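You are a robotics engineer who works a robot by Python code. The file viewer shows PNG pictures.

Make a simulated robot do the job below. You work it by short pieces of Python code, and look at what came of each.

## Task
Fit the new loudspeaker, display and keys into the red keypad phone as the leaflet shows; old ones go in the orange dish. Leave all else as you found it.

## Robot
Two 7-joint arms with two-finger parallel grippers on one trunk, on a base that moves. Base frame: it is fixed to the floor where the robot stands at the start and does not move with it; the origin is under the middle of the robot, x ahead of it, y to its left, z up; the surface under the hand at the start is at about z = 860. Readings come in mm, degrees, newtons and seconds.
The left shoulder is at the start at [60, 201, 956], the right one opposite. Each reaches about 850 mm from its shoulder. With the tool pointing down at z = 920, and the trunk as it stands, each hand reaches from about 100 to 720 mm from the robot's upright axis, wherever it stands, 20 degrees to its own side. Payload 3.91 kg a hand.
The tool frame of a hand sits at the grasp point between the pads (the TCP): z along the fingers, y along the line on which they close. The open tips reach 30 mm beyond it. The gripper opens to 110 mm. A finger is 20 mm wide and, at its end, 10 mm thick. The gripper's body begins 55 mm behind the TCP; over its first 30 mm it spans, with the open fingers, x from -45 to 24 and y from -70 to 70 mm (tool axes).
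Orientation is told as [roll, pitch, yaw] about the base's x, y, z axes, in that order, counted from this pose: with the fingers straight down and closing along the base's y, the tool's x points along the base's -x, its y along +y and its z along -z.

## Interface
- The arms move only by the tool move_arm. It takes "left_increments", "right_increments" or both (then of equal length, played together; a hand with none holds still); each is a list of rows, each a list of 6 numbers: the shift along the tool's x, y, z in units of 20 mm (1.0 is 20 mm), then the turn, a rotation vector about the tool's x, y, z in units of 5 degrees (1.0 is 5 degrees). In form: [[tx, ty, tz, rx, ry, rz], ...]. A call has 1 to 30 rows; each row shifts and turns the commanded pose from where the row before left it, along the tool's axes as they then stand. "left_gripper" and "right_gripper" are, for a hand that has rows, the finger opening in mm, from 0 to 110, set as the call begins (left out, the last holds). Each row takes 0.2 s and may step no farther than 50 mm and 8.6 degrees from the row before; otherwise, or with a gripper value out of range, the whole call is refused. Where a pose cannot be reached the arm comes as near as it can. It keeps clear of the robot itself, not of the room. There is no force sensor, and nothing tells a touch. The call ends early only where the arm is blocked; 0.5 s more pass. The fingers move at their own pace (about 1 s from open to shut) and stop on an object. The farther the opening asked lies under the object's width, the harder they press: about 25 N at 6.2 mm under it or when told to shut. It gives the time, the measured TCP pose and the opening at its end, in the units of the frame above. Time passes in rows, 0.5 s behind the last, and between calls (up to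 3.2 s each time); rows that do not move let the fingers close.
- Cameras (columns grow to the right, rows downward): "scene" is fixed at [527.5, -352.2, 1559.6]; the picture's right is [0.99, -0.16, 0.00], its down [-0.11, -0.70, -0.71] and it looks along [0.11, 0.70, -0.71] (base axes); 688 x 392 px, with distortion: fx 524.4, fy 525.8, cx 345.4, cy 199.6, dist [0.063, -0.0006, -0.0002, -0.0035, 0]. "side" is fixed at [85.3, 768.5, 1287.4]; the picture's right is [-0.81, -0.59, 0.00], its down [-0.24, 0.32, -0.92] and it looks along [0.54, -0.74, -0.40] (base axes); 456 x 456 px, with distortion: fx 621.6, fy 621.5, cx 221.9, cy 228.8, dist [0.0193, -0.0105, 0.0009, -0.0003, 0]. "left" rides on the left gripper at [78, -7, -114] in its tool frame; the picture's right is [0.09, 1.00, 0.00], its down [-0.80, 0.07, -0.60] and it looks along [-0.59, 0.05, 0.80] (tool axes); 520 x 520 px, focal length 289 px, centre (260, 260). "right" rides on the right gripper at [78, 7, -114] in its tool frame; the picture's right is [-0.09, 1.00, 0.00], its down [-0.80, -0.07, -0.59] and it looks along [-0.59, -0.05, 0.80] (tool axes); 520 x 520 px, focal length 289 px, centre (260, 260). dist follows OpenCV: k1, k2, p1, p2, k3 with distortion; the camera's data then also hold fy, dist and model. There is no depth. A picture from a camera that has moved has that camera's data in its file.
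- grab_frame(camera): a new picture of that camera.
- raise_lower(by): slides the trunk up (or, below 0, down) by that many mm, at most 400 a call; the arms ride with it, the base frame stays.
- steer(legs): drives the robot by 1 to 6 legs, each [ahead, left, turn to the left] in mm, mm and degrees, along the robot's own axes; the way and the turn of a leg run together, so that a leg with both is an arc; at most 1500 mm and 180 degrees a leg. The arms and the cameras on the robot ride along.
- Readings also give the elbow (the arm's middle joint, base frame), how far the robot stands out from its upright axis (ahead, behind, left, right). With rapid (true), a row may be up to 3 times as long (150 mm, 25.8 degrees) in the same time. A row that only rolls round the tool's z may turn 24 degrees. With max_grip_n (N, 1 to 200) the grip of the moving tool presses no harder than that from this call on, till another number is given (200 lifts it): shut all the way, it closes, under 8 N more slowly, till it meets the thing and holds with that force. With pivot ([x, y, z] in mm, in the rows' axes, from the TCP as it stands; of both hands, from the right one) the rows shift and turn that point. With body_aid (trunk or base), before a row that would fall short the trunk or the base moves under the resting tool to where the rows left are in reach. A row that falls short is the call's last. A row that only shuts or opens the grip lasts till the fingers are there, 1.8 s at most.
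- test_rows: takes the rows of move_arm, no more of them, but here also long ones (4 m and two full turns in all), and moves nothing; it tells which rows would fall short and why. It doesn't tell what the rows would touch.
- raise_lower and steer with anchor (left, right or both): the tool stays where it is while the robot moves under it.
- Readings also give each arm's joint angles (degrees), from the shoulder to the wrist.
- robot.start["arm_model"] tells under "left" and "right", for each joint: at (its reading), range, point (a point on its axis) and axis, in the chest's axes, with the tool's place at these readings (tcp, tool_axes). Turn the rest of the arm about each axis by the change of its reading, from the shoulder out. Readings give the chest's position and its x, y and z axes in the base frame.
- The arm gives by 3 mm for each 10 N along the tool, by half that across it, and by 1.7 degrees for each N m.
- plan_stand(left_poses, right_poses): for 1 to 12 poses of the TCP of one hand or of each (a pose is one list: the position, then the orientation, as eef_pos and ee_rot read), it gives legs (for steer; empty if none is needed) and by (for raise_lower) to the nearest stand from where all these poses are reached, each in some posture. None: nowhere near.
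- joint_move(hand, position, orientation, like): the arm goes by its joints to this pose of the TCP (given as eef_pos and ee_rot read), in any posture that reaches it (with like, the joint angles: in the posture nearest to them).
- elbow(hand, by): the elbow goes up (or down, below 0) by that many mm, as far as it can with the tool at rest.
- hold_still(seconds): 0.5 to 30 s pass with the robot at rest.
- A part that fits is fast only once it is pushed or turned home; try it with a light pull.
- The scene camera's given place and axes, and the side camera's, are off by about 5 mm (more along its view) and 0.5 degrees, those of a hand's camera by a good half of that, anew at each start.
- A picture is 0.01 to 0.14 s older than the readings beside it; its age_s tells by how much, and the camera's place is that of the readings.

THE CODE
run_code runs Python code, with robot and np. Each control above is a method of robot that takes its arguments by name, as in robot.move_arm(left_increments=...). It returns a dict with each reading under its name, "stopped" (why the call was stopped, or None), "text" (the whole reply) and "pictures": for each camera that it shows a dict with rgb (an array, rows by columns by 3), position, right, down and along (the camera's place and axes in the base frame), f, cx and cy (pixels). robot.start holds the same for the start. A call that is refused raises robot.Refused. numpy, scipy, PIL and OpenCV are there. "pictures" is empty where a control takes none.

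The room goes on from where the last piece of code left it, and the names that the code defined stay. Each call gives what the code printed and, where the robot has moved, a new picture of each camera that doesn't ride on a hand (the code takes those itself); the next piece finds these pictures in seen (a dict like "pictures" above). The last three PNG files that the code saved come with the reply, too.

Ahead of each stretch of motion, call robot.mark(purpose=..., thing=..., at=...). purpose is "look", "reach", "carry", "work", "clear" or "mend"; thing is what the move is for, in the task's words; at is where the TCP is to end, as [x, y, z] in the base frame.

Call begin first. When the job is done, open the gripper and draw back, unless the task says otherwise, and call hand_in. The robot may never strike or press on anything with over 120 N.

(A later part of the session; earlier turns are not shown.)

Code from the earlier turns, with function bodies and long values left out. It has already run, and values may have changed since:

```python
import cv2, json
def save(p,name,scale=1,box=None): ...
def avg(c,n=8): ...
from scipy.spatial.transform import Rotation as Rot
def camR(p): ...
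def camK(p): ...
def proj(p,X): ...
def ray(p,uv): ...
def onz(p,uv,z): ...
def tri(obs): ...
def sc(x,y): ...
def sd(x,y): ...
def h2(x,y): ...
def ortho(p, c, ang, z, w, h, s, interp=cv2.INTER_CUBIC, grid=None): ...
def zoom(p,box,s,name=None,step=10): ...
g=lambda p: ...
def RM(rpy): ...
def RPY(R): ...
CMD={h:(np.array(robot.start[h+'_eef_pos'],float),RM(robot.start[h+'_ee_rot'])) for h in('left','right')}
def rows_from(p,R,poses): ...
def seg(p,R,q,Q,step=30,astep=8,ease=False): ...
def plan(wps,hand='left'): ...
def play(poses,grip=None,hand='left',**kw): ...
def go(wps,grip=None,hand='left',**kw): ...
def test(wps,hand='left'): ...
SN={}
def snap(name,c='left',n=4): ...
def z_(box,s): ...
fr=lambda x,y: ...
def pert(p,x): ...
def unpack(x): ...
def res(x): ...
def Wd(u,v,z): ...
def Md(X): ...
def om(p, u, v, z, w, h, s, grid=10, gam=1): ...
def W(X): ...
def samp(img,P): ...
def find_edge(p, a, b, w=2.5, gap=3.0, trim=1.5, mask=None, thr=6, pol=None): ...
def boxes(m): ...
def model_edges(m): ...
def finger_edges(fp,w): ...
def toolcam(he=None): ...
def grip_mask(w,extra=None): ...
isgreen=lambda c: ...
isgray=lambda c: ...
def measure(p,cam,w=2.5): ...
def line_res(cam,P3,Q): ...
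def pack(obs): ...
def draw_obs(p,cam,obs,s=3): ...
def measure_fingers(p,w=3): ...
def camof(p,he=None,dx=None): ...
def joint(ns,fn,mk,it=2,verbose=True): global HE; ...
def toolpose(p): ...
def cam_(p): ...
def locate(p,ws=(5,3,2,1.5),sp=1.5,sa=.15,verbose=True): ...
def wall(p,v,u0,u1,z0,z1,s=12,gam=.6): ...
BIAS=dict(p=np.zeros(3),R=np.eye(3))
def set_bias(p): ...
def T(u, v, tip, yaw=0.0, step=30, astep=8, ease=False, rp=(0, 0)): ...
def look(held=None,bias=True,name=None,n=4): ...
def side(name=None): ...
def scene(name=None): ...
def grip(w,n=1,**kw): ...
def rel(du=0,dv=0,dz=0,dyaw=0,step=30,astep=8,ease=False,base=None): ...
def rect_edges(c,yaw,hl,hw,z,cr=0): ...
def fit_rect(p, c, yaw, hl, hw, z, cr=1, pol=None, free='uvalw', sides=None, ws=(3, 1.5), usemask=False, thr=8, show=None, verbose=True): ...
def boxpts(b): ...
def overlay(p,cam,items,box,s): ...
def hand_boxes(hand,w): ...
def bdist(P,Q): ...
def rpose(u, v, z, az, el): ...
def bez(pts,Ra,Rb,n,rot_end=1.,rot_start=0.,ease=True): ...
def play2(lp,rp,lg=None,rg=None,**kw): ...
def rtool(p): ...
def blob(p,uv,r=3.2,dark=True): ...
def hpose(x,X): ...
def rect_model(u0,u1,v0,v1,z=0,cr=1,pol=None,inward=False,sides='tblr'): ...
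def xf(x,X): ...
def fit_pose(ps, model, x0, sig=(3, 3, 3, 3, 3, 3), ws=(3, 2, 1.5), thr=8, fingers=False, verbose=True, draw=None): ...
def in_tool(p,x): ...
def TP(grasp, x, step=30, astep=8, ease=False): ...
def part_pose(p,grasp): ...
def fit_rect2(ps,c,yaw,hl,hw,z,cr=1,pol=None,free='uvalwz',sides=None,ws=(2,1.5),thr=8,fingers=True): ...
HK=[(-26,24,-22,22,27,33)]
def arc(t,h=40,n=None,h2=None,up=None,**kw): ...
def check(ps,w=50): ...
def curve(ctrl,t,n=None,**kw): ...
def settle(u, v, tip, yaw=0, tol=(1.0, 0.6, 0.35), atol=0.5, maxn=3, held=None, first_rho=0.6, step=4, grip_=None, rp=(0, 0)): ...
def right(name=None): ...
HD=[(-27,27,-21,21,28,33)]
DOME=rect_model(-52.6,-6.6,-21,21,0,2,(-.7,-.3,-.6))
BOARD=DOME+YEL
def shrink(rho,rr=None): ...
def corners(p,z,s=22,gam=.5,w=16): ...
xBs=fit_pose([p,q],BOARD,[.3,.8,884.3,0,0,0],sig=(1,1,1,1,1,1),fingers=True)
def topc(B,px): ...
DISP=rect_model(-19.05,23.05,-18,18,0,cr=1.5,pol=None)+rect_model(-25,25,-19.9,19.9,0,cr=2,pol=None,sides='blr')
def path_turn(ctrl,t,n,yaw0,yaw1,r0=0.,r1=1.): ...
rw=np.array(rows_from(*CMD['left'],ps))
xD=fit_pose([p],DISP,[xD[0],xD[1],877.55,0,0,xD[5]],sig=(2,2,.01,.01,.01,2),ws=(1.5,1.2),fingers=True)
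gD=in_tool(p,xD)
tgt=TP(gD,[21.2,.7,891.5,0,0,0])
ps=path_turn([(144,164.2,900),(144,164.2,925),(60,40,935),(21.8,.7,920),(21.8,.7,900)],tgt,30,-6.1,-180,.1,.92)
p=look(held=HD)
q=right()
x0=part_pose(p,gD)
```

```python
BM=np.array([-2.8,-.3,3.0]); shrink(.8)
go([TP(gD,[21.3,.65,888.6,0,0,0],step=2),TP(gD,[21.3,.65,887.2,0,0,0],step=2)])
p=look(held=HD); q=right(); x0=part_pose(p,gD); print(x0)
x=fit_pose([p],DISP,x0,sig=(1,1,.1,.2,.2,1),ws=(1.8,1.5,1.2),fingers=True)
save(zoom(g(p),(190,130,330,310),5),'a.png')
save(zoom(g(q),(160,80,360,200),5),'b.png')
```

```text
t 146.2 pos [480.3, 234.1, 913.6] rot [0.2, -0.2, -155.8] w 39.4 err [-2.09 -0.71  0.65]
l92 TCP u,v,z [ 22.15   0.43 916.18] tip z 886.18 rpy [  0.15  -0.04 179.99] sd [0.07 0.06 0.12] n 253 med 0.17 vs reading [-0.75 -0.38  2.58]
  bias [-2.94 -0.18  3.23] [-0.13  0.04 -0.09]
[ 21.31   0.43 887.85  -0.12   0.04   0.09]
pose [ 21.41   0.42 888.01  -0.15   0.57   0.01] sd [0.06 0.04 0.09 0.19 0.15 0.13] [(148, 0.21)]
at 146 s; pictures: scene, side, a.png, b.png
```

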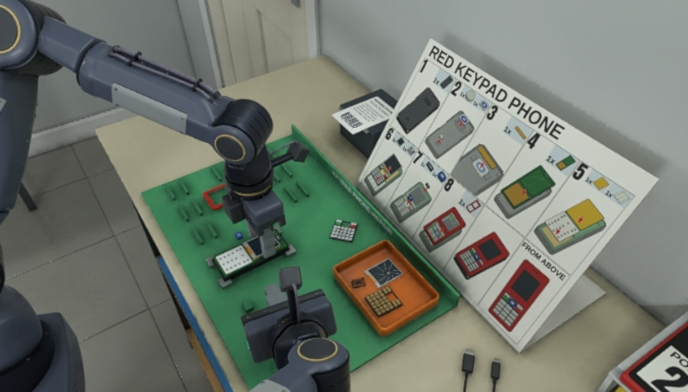

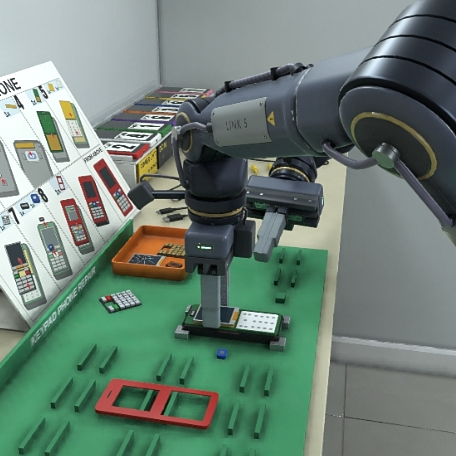

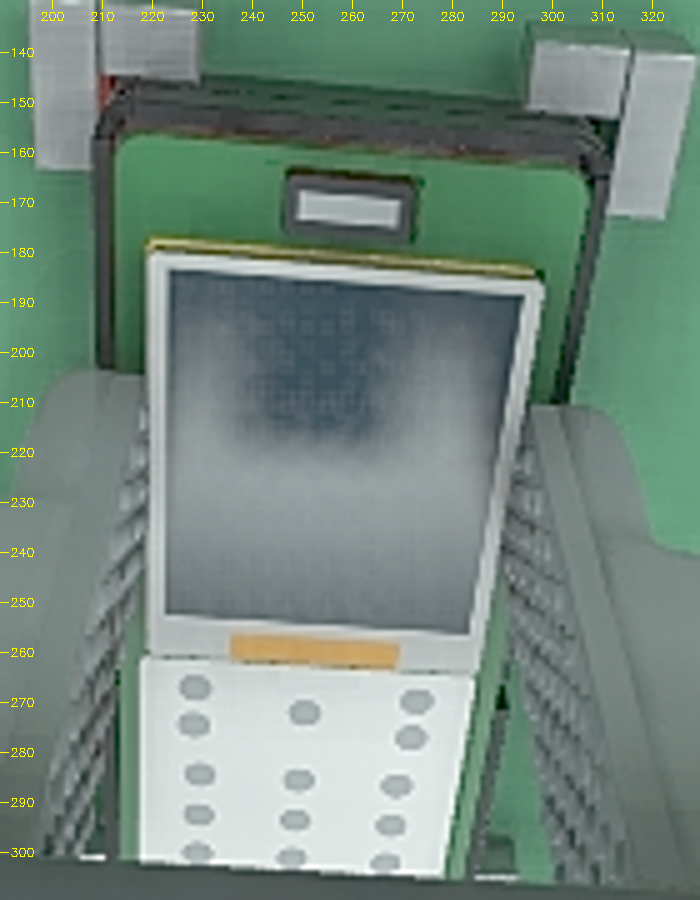

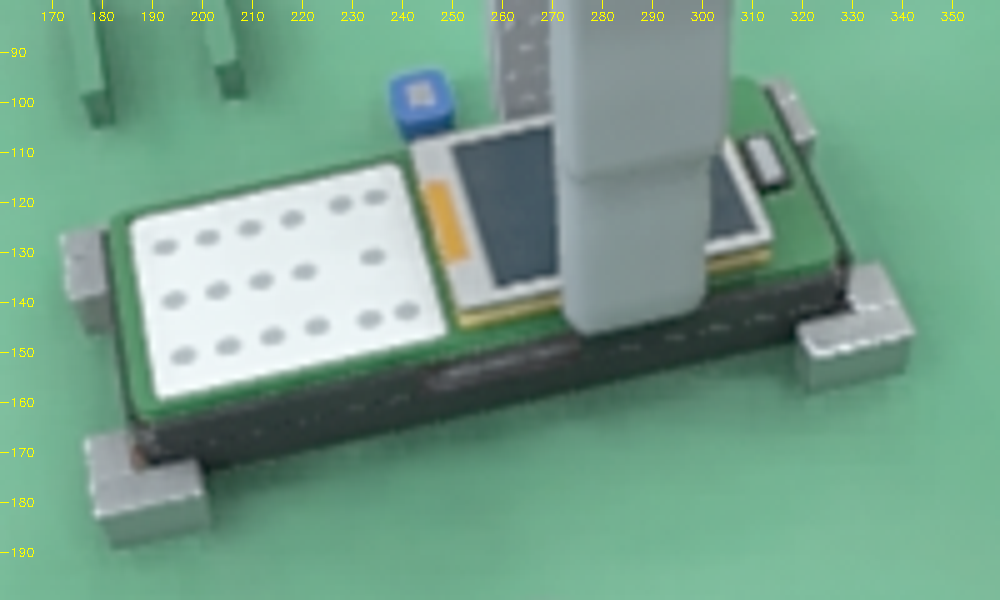

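```python
shrink(.9)
go([TP(gD,[21.3,.65,886.85,0,0,0],step=2)])
p=look(held=HD,bias=False); q=right(); x0=part_pose(p,gD); print(x0)
x=fit_pose([p],DISP,x0,sig=(1,1,.1,.2,.2,1),ws=(1.8,1.5,1.2),fingers=True)
save(zoom(g(p),(190,130,330,310),5),'a.png')
save(zoom(g(q),(160,80,360,200),5),'b.png')
```

```text
t 146.9 pos [479.9, 233.6, 912.5] rot [-0.3, 0.1, -156.2] w 39.4 err [-2.37 -1.35  0.53]
l93 TCP u,v,z [ 22.07   0.6  915.12] tip z 885.12 rpy [ -0.17   0.2  179.55] sd [0.07 0.06 0.13] n 241 med 0.17 vs reading [-0.26  0.08  2.62]
[ 21.35   0.76 886.78   0.21  -0.2   -0.35]
pose [ 21.5    0.74 886.89   0.21   0.11  -0.46] sd [0.06 0.04 0.09 0.18 0.14 0.13] [(135, 0.14)]
at 147 s; pictures: scene, side, a.png, b.png
```

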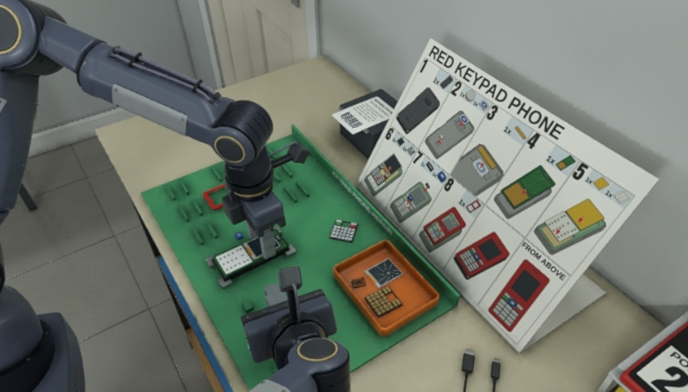

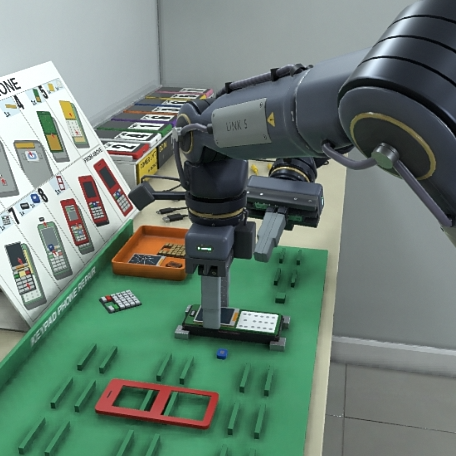

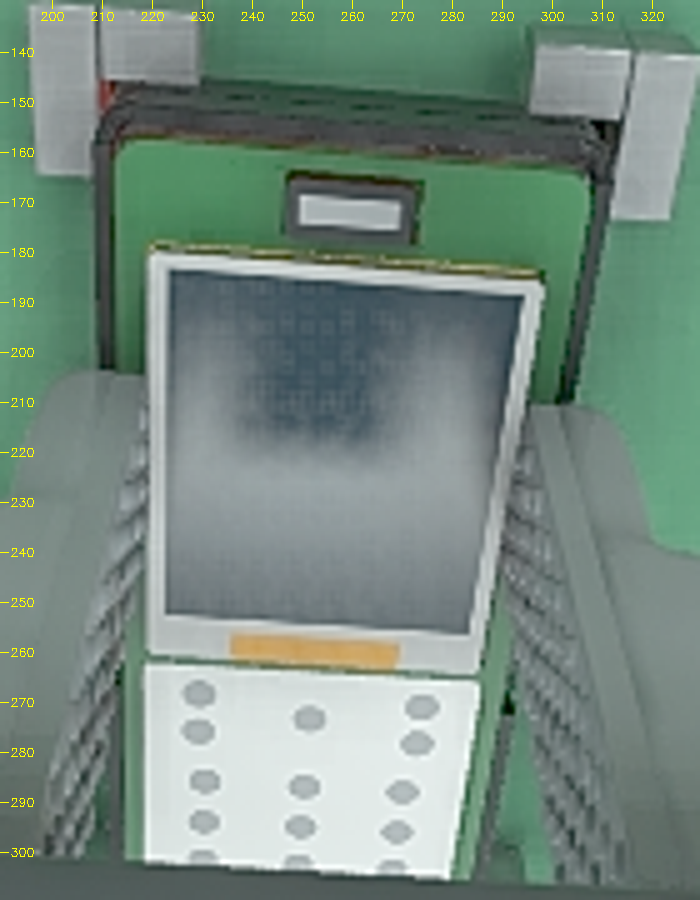

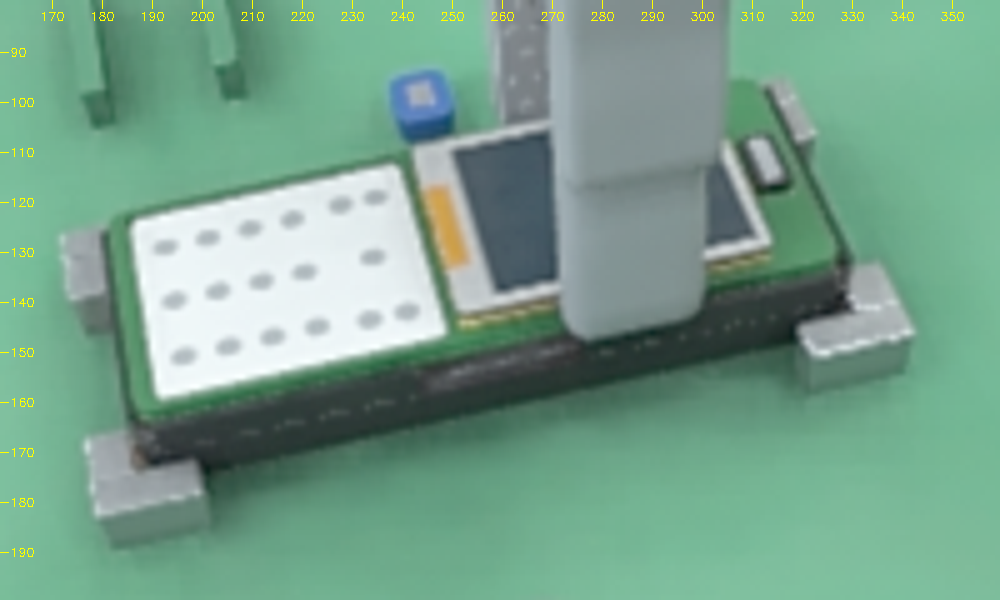

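```python
robot.mark(purpose='clear',thing='new display',at=W([22,.6,930]).tolist())
a=CMD['left']; play([a,a,(a[0]+[0,0,5],a[1]),(a[0]+[0,0,15],a[1])],grip=46)
p=look(); q=right()
xDs=fit_pose([p],DISP,[21.35,.7,886.8,0,0,0],sig=(1,1,.05,.1,.1,1),ws=(1.8,1.5,1.2),fingers=True)
save(np.hstack([om(cam_(SN['l70']),160,-32,871.7,80,80,8,gam=.6),om(cam_(q),160,-32,871.7,80,80,8,gam=.6)]),'a.png')
save(zoom(g(q),(160,80,360,200),5),'b.png')
save(np.hstack([om(cam_(p),0,0,886.8,70,135,7,gam=.6)]),'c.png')
```

```text
t 148.6 pos [478.9, 232.2, 926.8] rot [-0.2, 0.0, -156.1] w 46.4 err [-3.37 -2.75 -0.17]
l94 TCP u,v,z [ 20.2   -0.23 928.72] tip z 898.72 rpy [ -0.16   0.05 179.53] sd [0.08 0.07 0.15] n 247 med 0.17 vs reading [-0.65  0.13  1.92]
  bias [-4.85 -1.01  1.74] [ 0.14 -0.04 -0.53]
pose [ 21.19   0.28 886.83   0.     0.06  -0.16] sd [0.05 0.03 0.05 0.1  0.09 0.12] [(211, 0.18)]
at 149 s; pictures: scene, side, a.png, b.png, c.png
```

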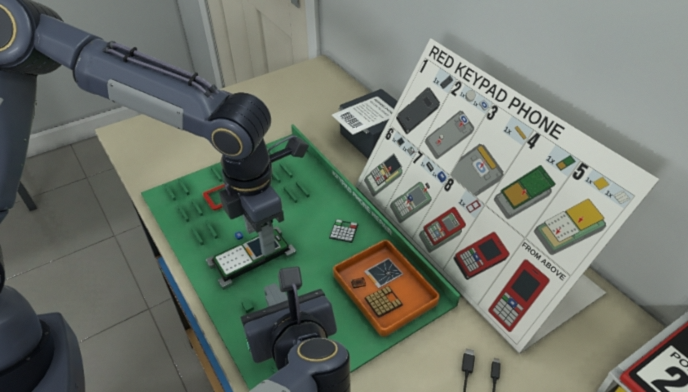

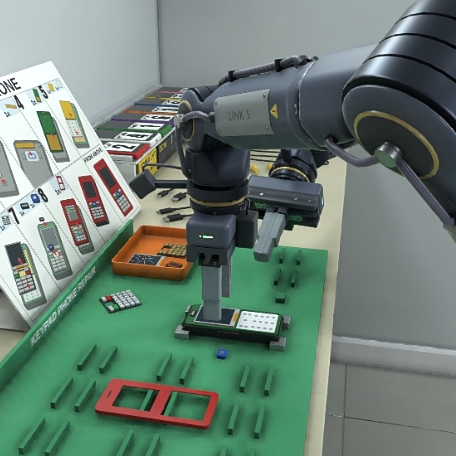

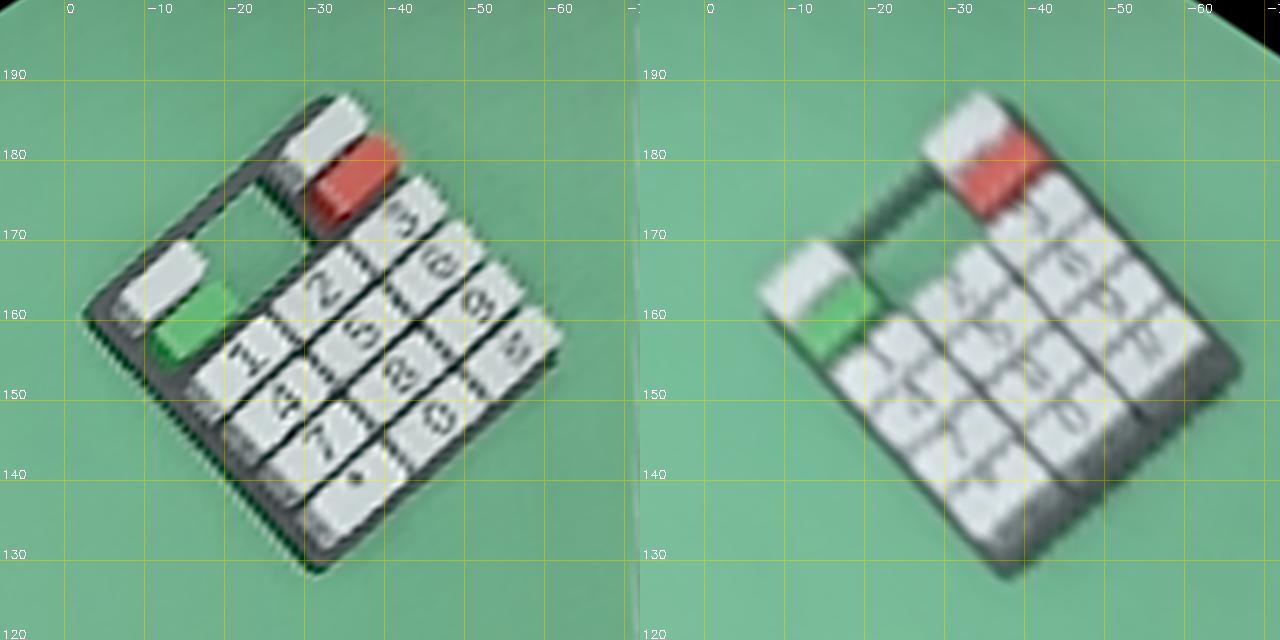

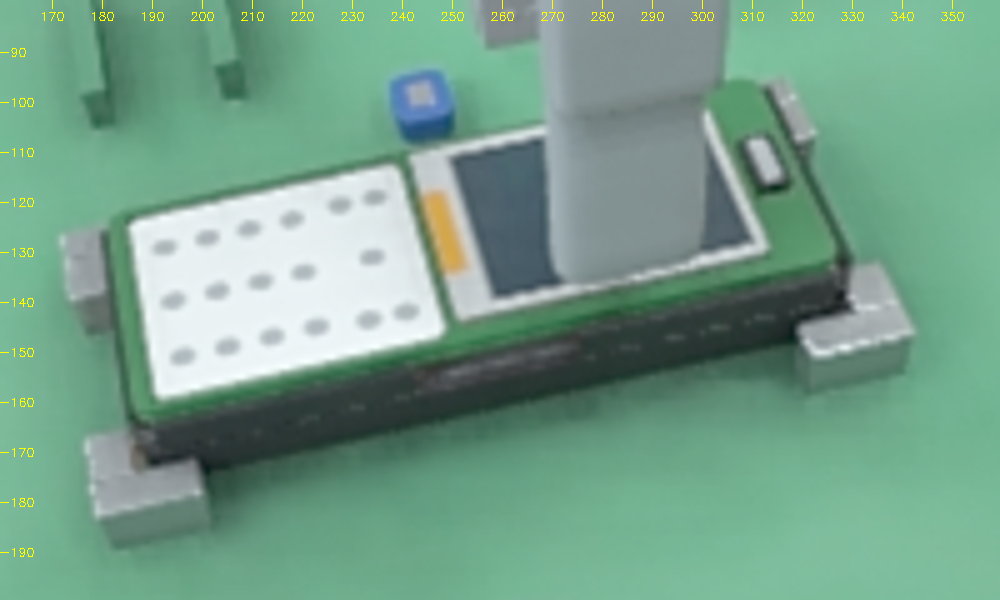

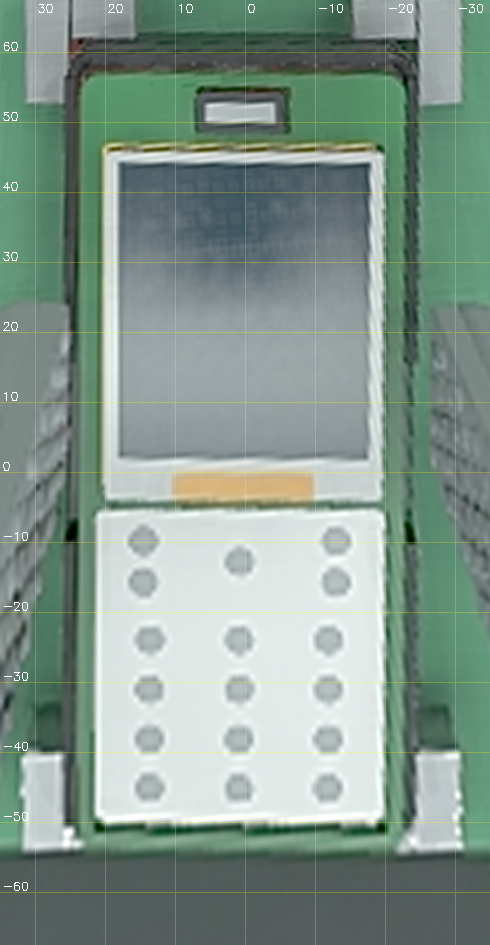

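```python
xx=fit_pose([p,q],DISP,xDs,sig=(1,1,1,1,1,1),ws=(1.5,1.2),fingers=True)
ims=[zoom(g(SN[k]),(225,90,335,165),5) for k in ['r9','r10','r_93','r_94']]
save(np.vstack([np.hstack(ims[:2]),np.hstack(ims[2:])]),'a.png')
xb=fit_pose([p],DOME if isinstance(DOME,list) else BOARD,xBs,sig=(1,1,.05,.1,.1,1),fingers=True)
print(len(BOARD),[ (np.round(a,1),np.round(b,1)) for a,b,n,pol in BOARD])
BM=np.array([-3.2,-.7,3.0]); shrink(0.)
ps=path_turn([(35,-3,915),(160.5,-34.5,925),(160.5,-34.5,895)],T(160.5,-34.5,878,-138.9),12,-180,-138.9,0,.85)
print([np.round(Md(a+BIAS['p'])-[0,0,30],0) for a,b in ps])
check(ps,46)
```

```text
pose [ 20.97   0.25 886.52   0.46   0.34  -0.18] sd [0.04 0.03 0.07 0.2  0.18 0.11] [(206, 0.19), (119, 0.25)]
pose [ -0.29   0.63 884.48   0.14   0.02  -0.21] sd [0.08 0.12 0.05 0.1  0.1  0.22] [(70, 0.15)]
8 [(array([ -6.6, -19. ,   0. ]), array([-6.6, 19. ,  0. ])), (array([-52.6, -19. ,   0. ]), array([-52.6,  19. ,   0. ])), (array([-50.6,  21. ,   0. ]), array([-8.6, 21. ,  0. ])), (array([-50.6, -21. ,   0. ]), array([ -8.6, -21. ,   0. ])), (array([ 46. , -18. ,   0.2]), array([46. , 18. ,  0.2])), (array([ -4. , -18. ,   0.2]), array([-4. , 18. ,  0.2])), (array([-2. , 20. ,  0.2]), array([44. , 20. ,  0.2])), (array([ -2. , -20. ,   0.2]), array([ 44. , -20. ,   0.2]))]
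[array([ 25.,  -1., 902.]), array([ 34.,  -3., 906.]), array([ 50.,  -7., 909.]), array([ 72., -12., 912.]), array([ 97., -19., 913.]), array([120., -24., 910.]), array([139., -29., 906.]), array([151., -32., 899.]), array([158., -34., 892.]), array([160., -34., 886.]), array([160., -34., 881.]), array([161., -35., 878.])]
gap to right hand 72; every row is in reach
at 149 s; pictures: scene, side, a.png
```

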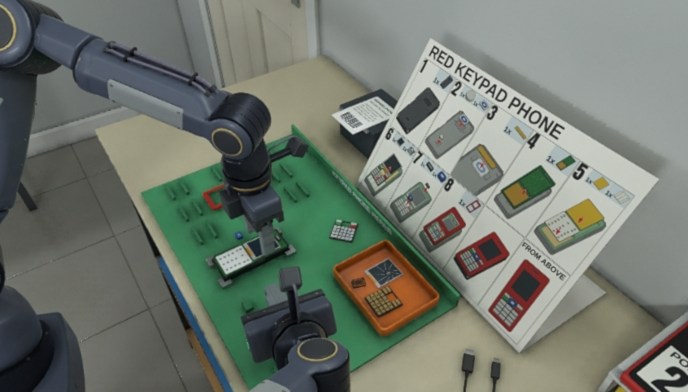

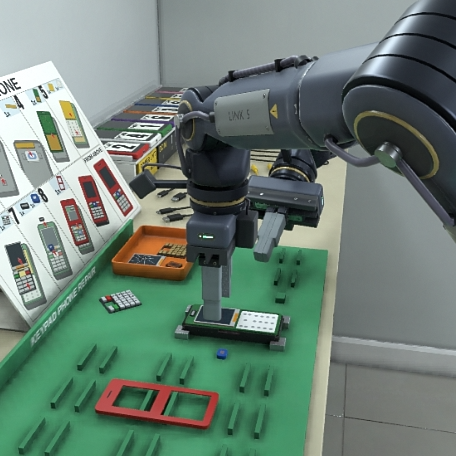

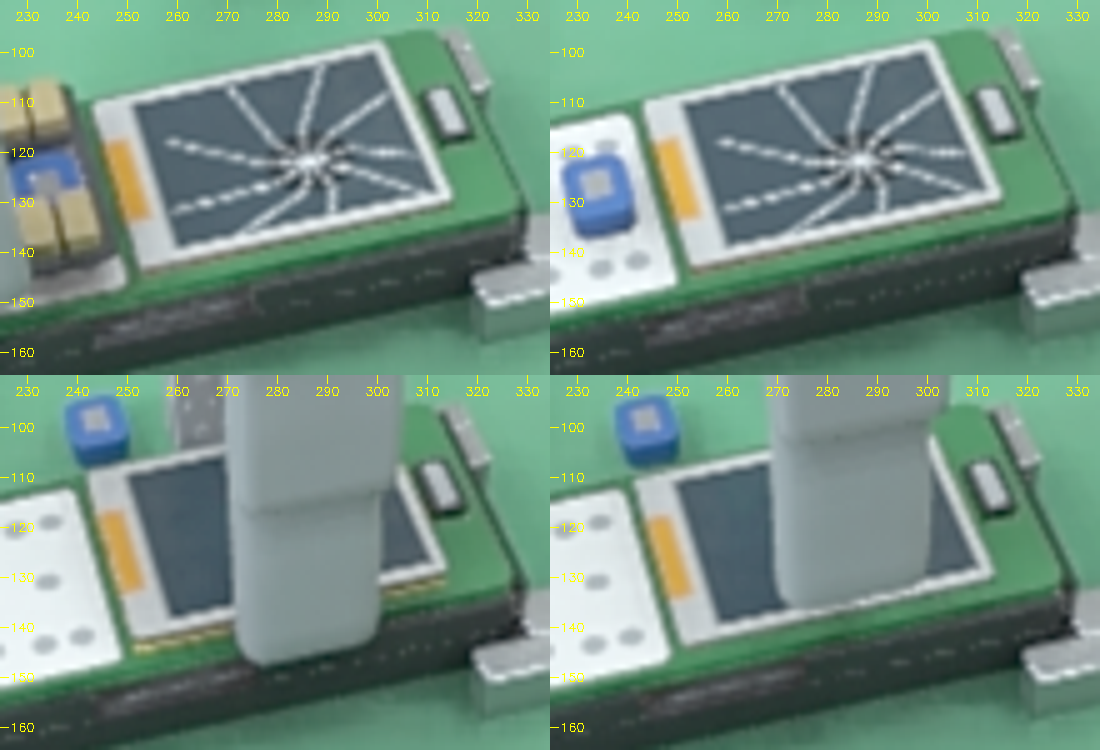

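```python
robot.mark(purpose='reach',thing='new keys',at=W([160.5,-34.5,899.5]).tolist())
play(ps,grip=46)
p=look(); q=right()
save(g(p),'a.png',1.6)
save(om(cam_(p),160,-34,871.7,80,80,11,gam=.6),'b.png')
print('board now / earlier by right camera')
for k in ['r_86','r_91',None]:
    qq=SN[k] if k else q
    fit_pose([qq],BOARD[:4],xBs,sig=(1,1,.01,.01,.01,1))
fit_pose([q],DISP,[21.1,.3,886.5,0,0,0],sig=(1,1,.01,.01,.01,1),ws=(1.5,1.2))
save(zoom(g(q),(160,80,360,200),5),'c.png')
```

```text
t 151.5 pos [620.3, 258.5, 906.4] rot [0.2, -0.2, -115.0] w 46.4 err [-2.73 -1.12  1.4 ]
l95 TCP u,v,z [160.29 -34.53 909.14] tip z 879.14 rpy [   0.27   -0.21 -139.12] sd [0.22 0.18 0.37] n 85 med 0.12 vs reading [-0.46 -0.81  2.74]
  bias [-3.41 -0.73  4.14] [-0.29 -0.04 -0.44]
board now / earlier by right camera
pose [  0.08   0.73 884.49   0.14   0.03   0.08] sd [0.08 0.16 0.01 0.01 0.01 0.27] [(76, 0.1)]
pose [  0.22   0.75 884.49   0.14   0.03   0.06] sd [0.07 0.15 0.01 0.01 0.01 0.25] [(80, 0.08)]
pose [  0.09   0.67 884.49   0.14   0.03   0.07] sd [0.07 0.15 0.01 0.01 0.01 0.26] [(80, 0.1)]
pose [ 20.79   0.24 886.5   -0.    -0.    -0.  ] sd [0.07 0.08 0.01 0.01 0.01 0.26] [(134, 0.22)]
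at 151 s; pictures: scene, side, a.png, b.png, c.png
```

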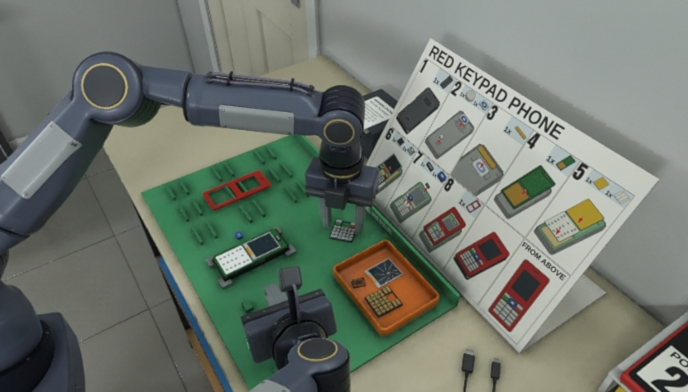

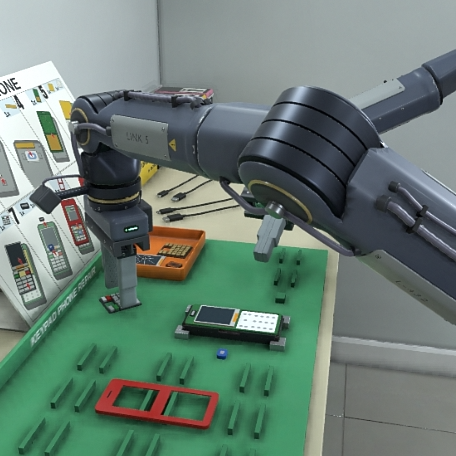

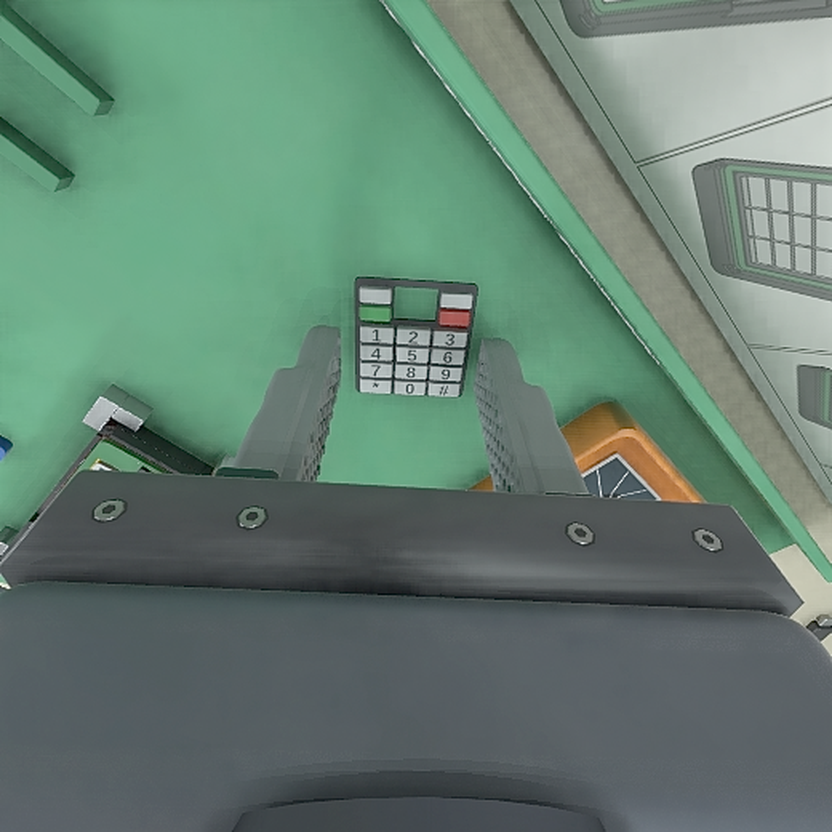

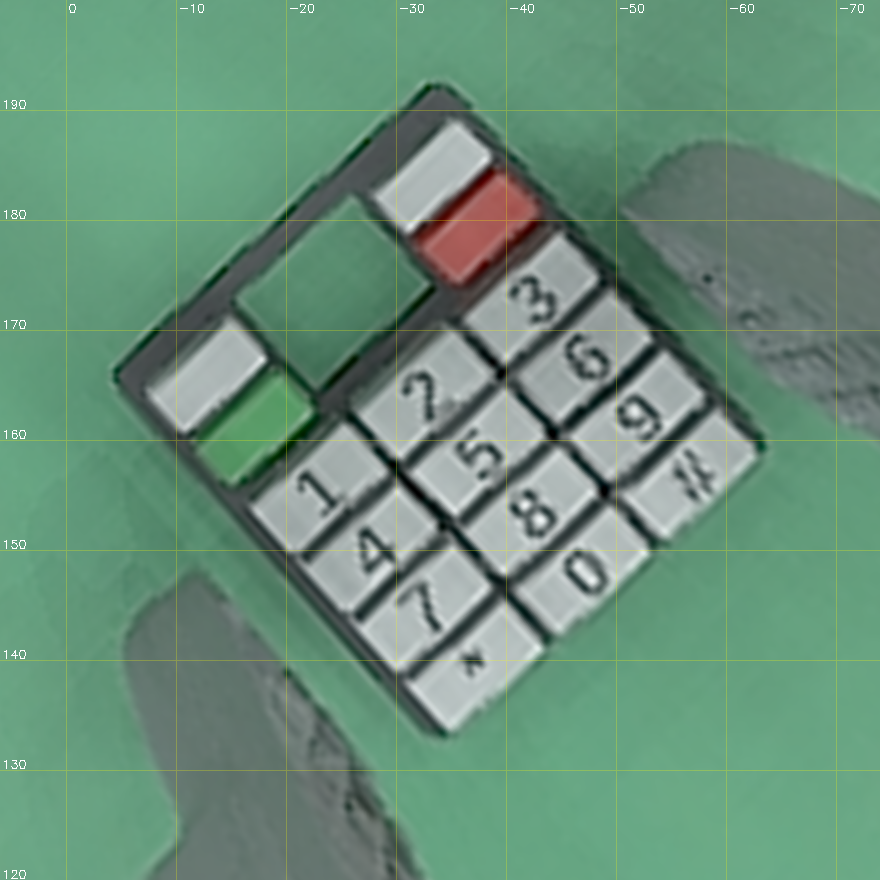

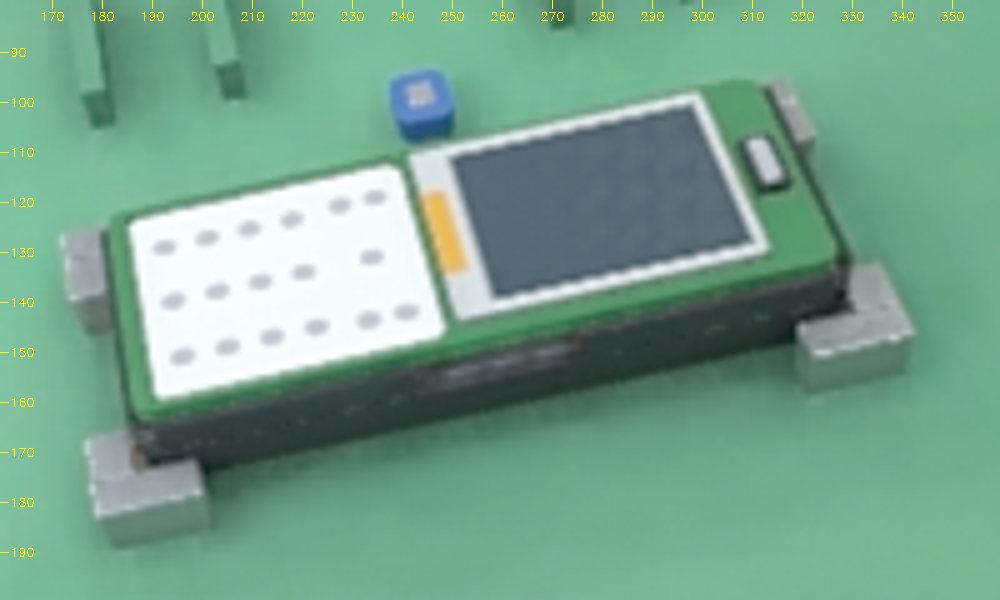

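```python
fit_pose([SN['r10']],DISP,[21.8,0,886.5,0,0,0],sig=(1,1,.01,.01,.01,1),ws=(1.5,1.2))
fit_pose([SN['r10']],BOARD[:4],[.9,.2,884.49,0,0,0],sig=(1,1,.01,.01,.01,1),ws=(1.5,1.2))
def omr(p,x,w,h,s,dz=0,grid=5,gam=.6):
    c=cam_(p); uu,vv=np.meshgrid(h/2-np.arange(int(h*s))/s,w/2-np.arange(int(w*s))/s,indexing='ij')
    X=xf(np.array(x,float),np.dstack([uu,vv,np.full(uu.shape,dz)]).reshape(-1,3))
    m=proj(c,W(X)).reshape(*uu.shape,2).astype(np.float32)
    im=cv2.remap((255*(p['f32']/255)**gam).astype(np.uint8),m[...,0],m[...,1],cv2.INTER_CUBIC); ov=im.copy(); H,Wd_=im.shape[:2]; tx=[]
    for k in np.arange(np.ceil(-w/2/grid),w/2/grid):
        X_=int(round((w/2-k*grid)*s)); cv2.line(ov,(X_,0),(X_,H),(255,255,0),1); tx.append(('%g'%(k*grid),(X_+2,12)))
    for k in np.arange(np.ceil(-h/2/grid),h/2/grid):
        Y_=int(round((h/2-k*grid)*s)); cv2.line(ov,(0,Y_),(Wd_,Y_),(255,255,0),1); tx.append(('%g'%(k*grid),(2,Y_-2)))
    im=cv2.addWeighted(im,.75,ov,.25,0)
    for t,xy in tx: cv2.putText(im,t,xy,0,.4,(255,255,255),1)
    return im
xK=np.array([161.75,-35,871.7,0,0,41.1])
save(omr(p,xK,56,60,16),'a.png')
save(np.hstack([omr(SN['l70'],xK,56,60,10),omr(SN['r_94'],xK,56,60,10)]),'b.png')
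print([k for k in SN if k.startswith('l')][25:36])
```

```text
pose [ 22.09   0.07 886.5    0.    -0.    -0.05] sd [0.07 0.08 0.01 0.01 0.01 0.26] [(128, 0.21)]
pose [  1.06   0.07 884.49   0.     0.    -0.05] sd [0.07 0.15 0.01 0.01 0.01 0.26] [(80, 0.08)]
['l25', 'l26', 'l27', 'l28', 'l29', 'l30', 'l31', 'l32', 'l33', 'l34', 'l35']
at 151 s; pictures: a.png, b.png
```

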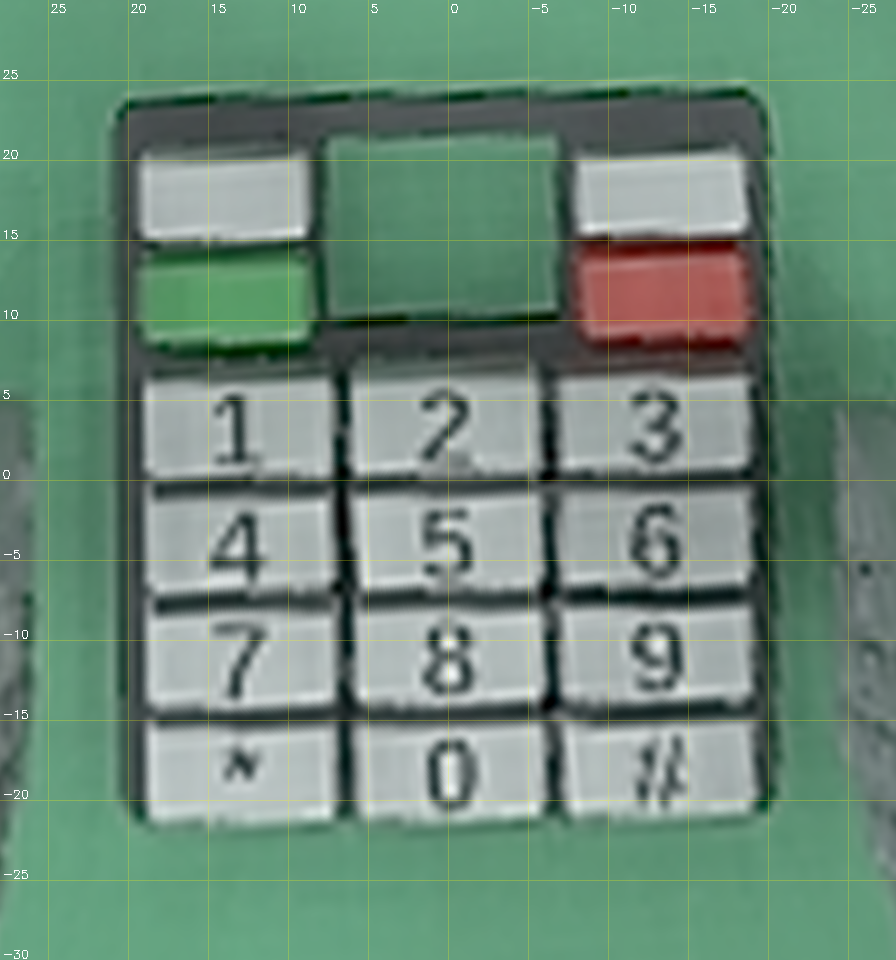

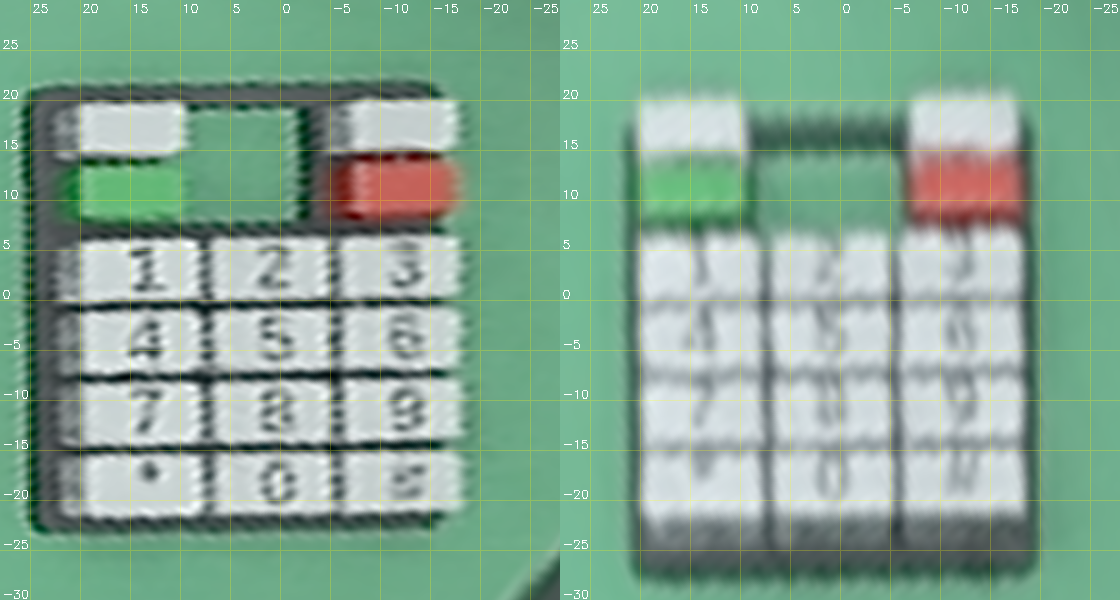

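```python
LD=(-.58,-.58,-.58); KEYS=[]
for xl in(.75,-6.45,-13.65,-20.85):
    for y0,y1 in((7,19),(-6,6),(-19,-7)):
        KEYS+=rect_model(xl,xl+6.3,y0,y1,0,cr=1,pol=LD,sides='b')
    KEYS+=rect_model(xl,xl+6.3,-18.9,18.9,0,cr=.5,pol=LD,sides='lr')
for y0,y1 in((8.3,18.9),(-18.9,-8.3)): KEYS+=rect_model(15.4,20.8,y0,y1,0,cr=1,pol=LD,sides='b')
KEYS+=rect_model(15.4,20.8,-18.9,18.9,0,cr=.5,pol=LD,sides='lr')
x0=xK.copy(); x0[:3]=xf(xK,[[-.45,.2,0]])[0]; x0[5]=41.9
xK=fit_pose([p],KEYS,x0,sig=(2,2,.05,.1,.1,2),ws=(1.2,1,1),fingers=True,draw='a.png')
fit_pose([p],KEYS,xK,sig=(2,2,2,.1,.1,2),ws=(1,1),fingers=True)
fit_pose([p,SN['l70'],SN['r_94']],KEYS,xK,sig=(2,2,2,.1,.1,2),ws=(1.2,1,1),fingers=False)
```

```text
pose [161.47 -35.1  871.71  -0.     0.03  41.78] sd [0.05 0.05 0.05 0.1  0.1  0.14] [(132, 0.15)]
pose [161.6  -34.99 872.    -0.     0.04  41.77] sd [0.13 0.12 0.3  0.1  0.1  0.14] [(133, 0.16)]
pose [161.37 -35.1  871.66  -0.02   0.02  41.84] sd [0.04 0.04 0.05 0.09 0.09 0.12] [(132, 0.19), (85, 0.28), (87, 0.31)]
at 151 s; pictures: a.png
```

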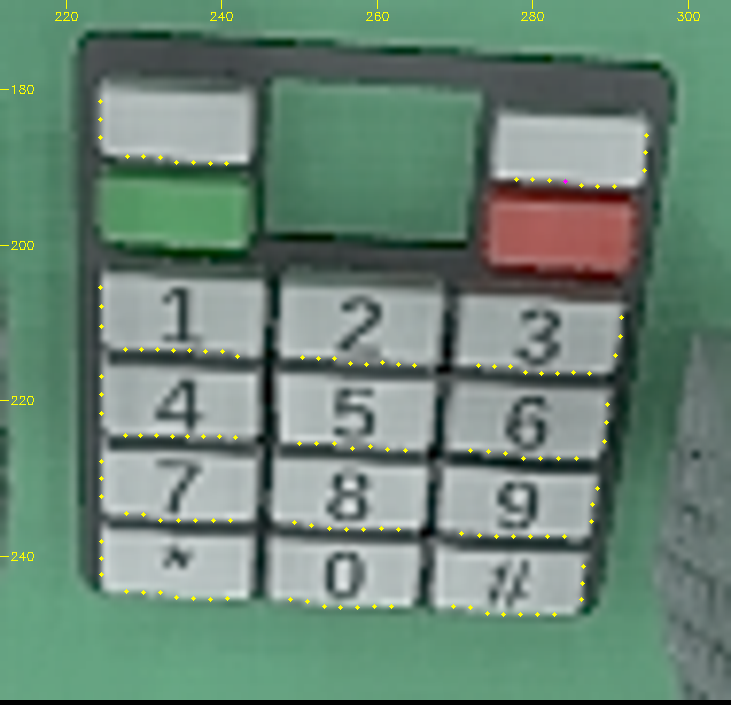

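```python
gk=xf(xK,[[-1.5,0,0]])[0]
shrink(.7)
go([T(gk[0],gk[1],870.0,xK[5]-180,step=4.6)])
p=look()
x=fit_pose([p],KEYS,xK,sig=(2,2,.05,.1,.1,2),ws=(1.5,1,1),fingers=True); print(in_tool(p,x))
x=fit_pose([p],KEYS,x,sig=(2,2,2,.1,.1,2),ws=(1,1),fingers=True); print(in_tool(p,x))
q=right()
save(zoom(g(p),(190,160,330,290),6),'a.png')
save(zoom(g(q),(390,70,510,170),7),'b.png')
```

```text
t 152.2 pos [619.9, 255.4, 898.0] rot [-0.1, 0.2, -114.0] w 46.4 err [-3.76 -2.79  1.8 ]
l96 TCP u,v,z [160.38 -37.22 900.59] tip z 870.59 rpy [  -0.1     0.24 -138.14] sd [0.19 0.18 0.36] n 64 med 0.15 vs reading [ 1.25 -0.83  2.59]
  bias [-3.32 -1.85  4.39] [ 0.14 -0.15 -0.23]
pose [161.61 -35.2  871.71   0.01   0.05  41.92] sd [0.05 0.05 0.05 0.1  0.09 0.14] [(138, 0.18)]
(array([ 2.14, -0.63, 28.89]), array([[ 1.  , -0.  ,  0.01],
       [-0.  , -1.  , -0.  ],
       [ 0.01,  0.  , -1.  ]]))
pose [161.7  -35.1  871.95   0.02   0.05  41.94] sd [0.12 0.13 0.29 0.1  0.1  0.14] [(138, 0.18)]
(array([ 2.28, -0.65, 28.65]), array([[ 1.  , -0.  ,  0.01],
       [-0.  , -1.  , -0.  ],
       [ 0.01,  0.  , -1.  ]]))
at 152 s; pictures: scene, side, a.png, b.png
```

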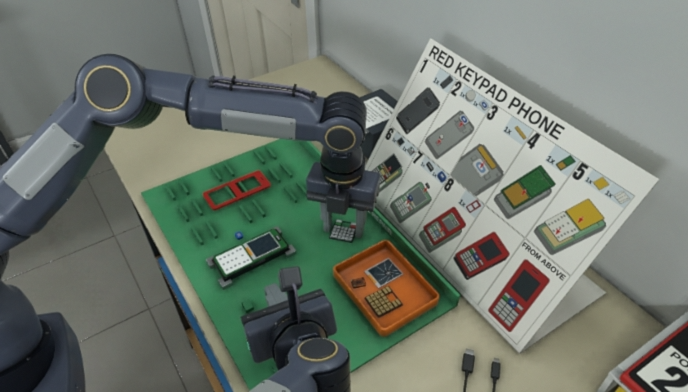

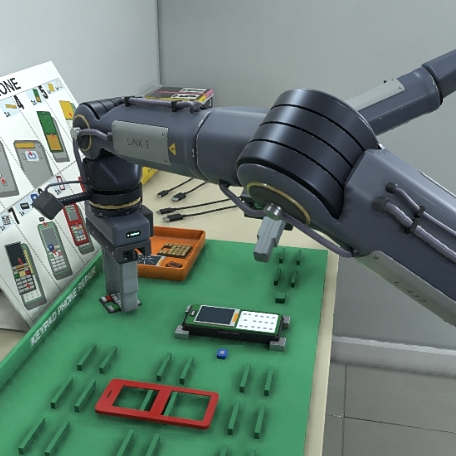

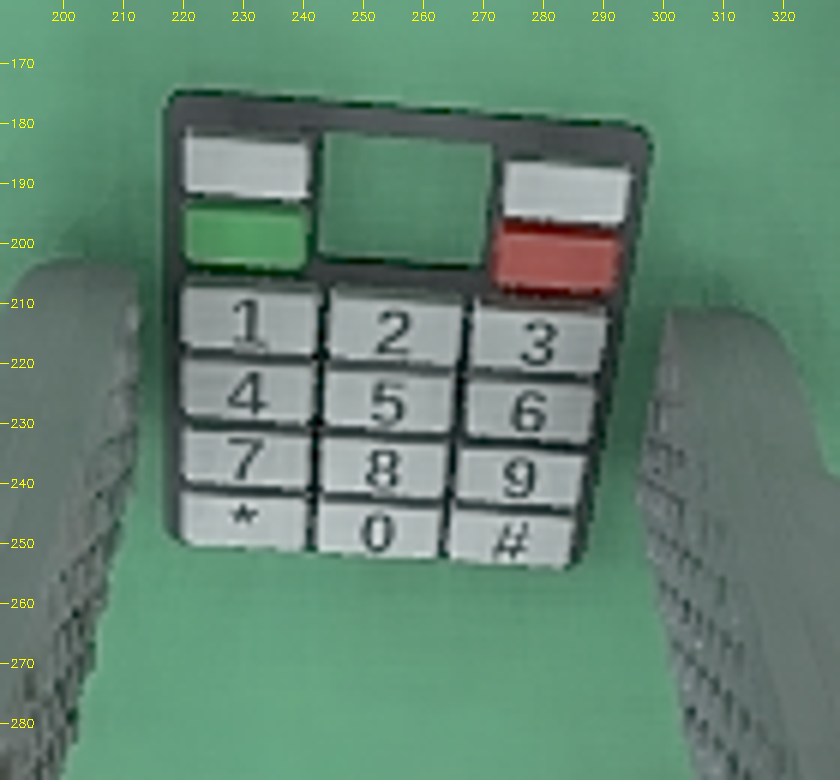

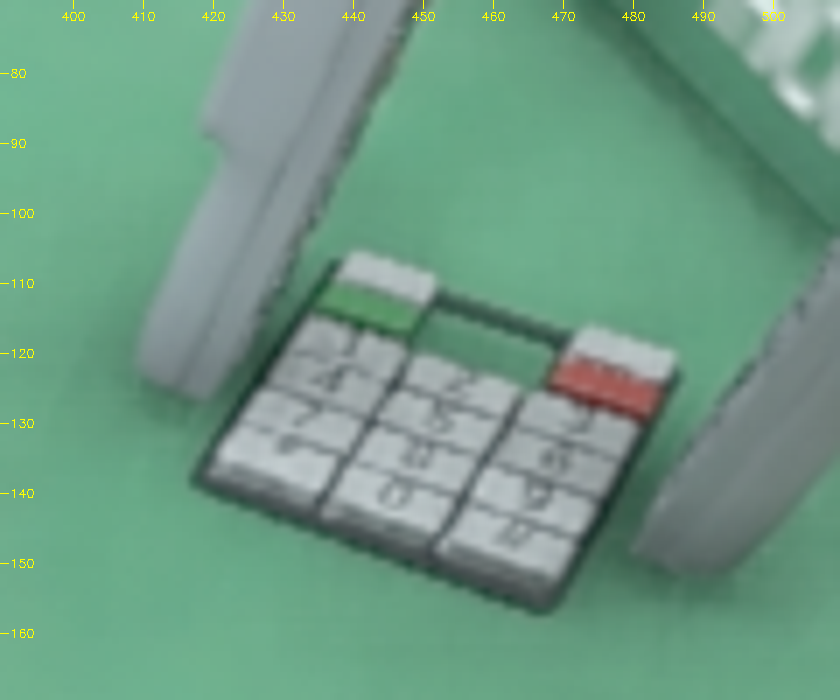

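```python
gk=xf(x,[[-2.1,0,0]])[0]; shrink(.95)
go([T(gk[0],gk[1],870.05,x[5]-180,step=4.6)])
r=grip(0,max_grip_n=12)
p=look(held=HK)
xK=fit_pose([p],KEYS,[x[0],x[1],871.7,0,0,x[5]],sig=(2,2,.05,.05,.05,2),ws=(1.5,1,1),fingers=True,draw='a.png'); gK=in_tool(p,xK); print(gK)
x=fit_pose([p],KEYS,xK,sig=(2,2,2,1,1,2),ws=(1,1),fingers=True); print(in_tool(p,x))
q=right()
save(zoom(g(q),(390,70,510,170),7),'b.png')
```

```text
t 152.7 pos [620.7, 257.3, 896.8] rot [0.0, -0.4, -114.0] w 46.4 err [-2.47 -1.39  1.07]
t 154.4 pos [620.4, 257.1, 897.1] rot [0.2, 0.1, -114.0] w 37.3 err [-2.77 -1.59  1.37]
l97 TCP u,v,z [159.83 -35.62 900.14] tip z 870.14 rpy [   0.2     0.08 -138.11] sd [0.19 0.17 0.36] n 67 med 0.15 vs reading [-0.45 -0.58  3.04]
  bias [-3.62 -0.91  4.41] [ 0.01 -0.29 -0.27]
pose [161.3  -34.35 871.71  -0.     0.01  41.62] sd [0.08 0.09 0.05 0.05 0.05 0.18] [(109, 0.18)]
(array([ 1.91, -0.07, 28.43]), array([[ 1.,  0.,  0.],
       [ 0., -1.,  0.],
       [ 0., -0., -1.]]))
pose [161.45 -34.23 872.    -0.07   0.35  41.68] sd [0.21 0.24 0.51 0.84 0.4  0.49] [(110, 0.16)]
(array([ 2.1 , -0.05, 28.14]), array([[ 1.  ,  0.  ,  0.01],
       [ 0.  , -1.  ,  0.  ],
       [ 0.01, -0.  , -1.  ]]))
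at 154 s; pictures: scene, side, a.png, b.png
```

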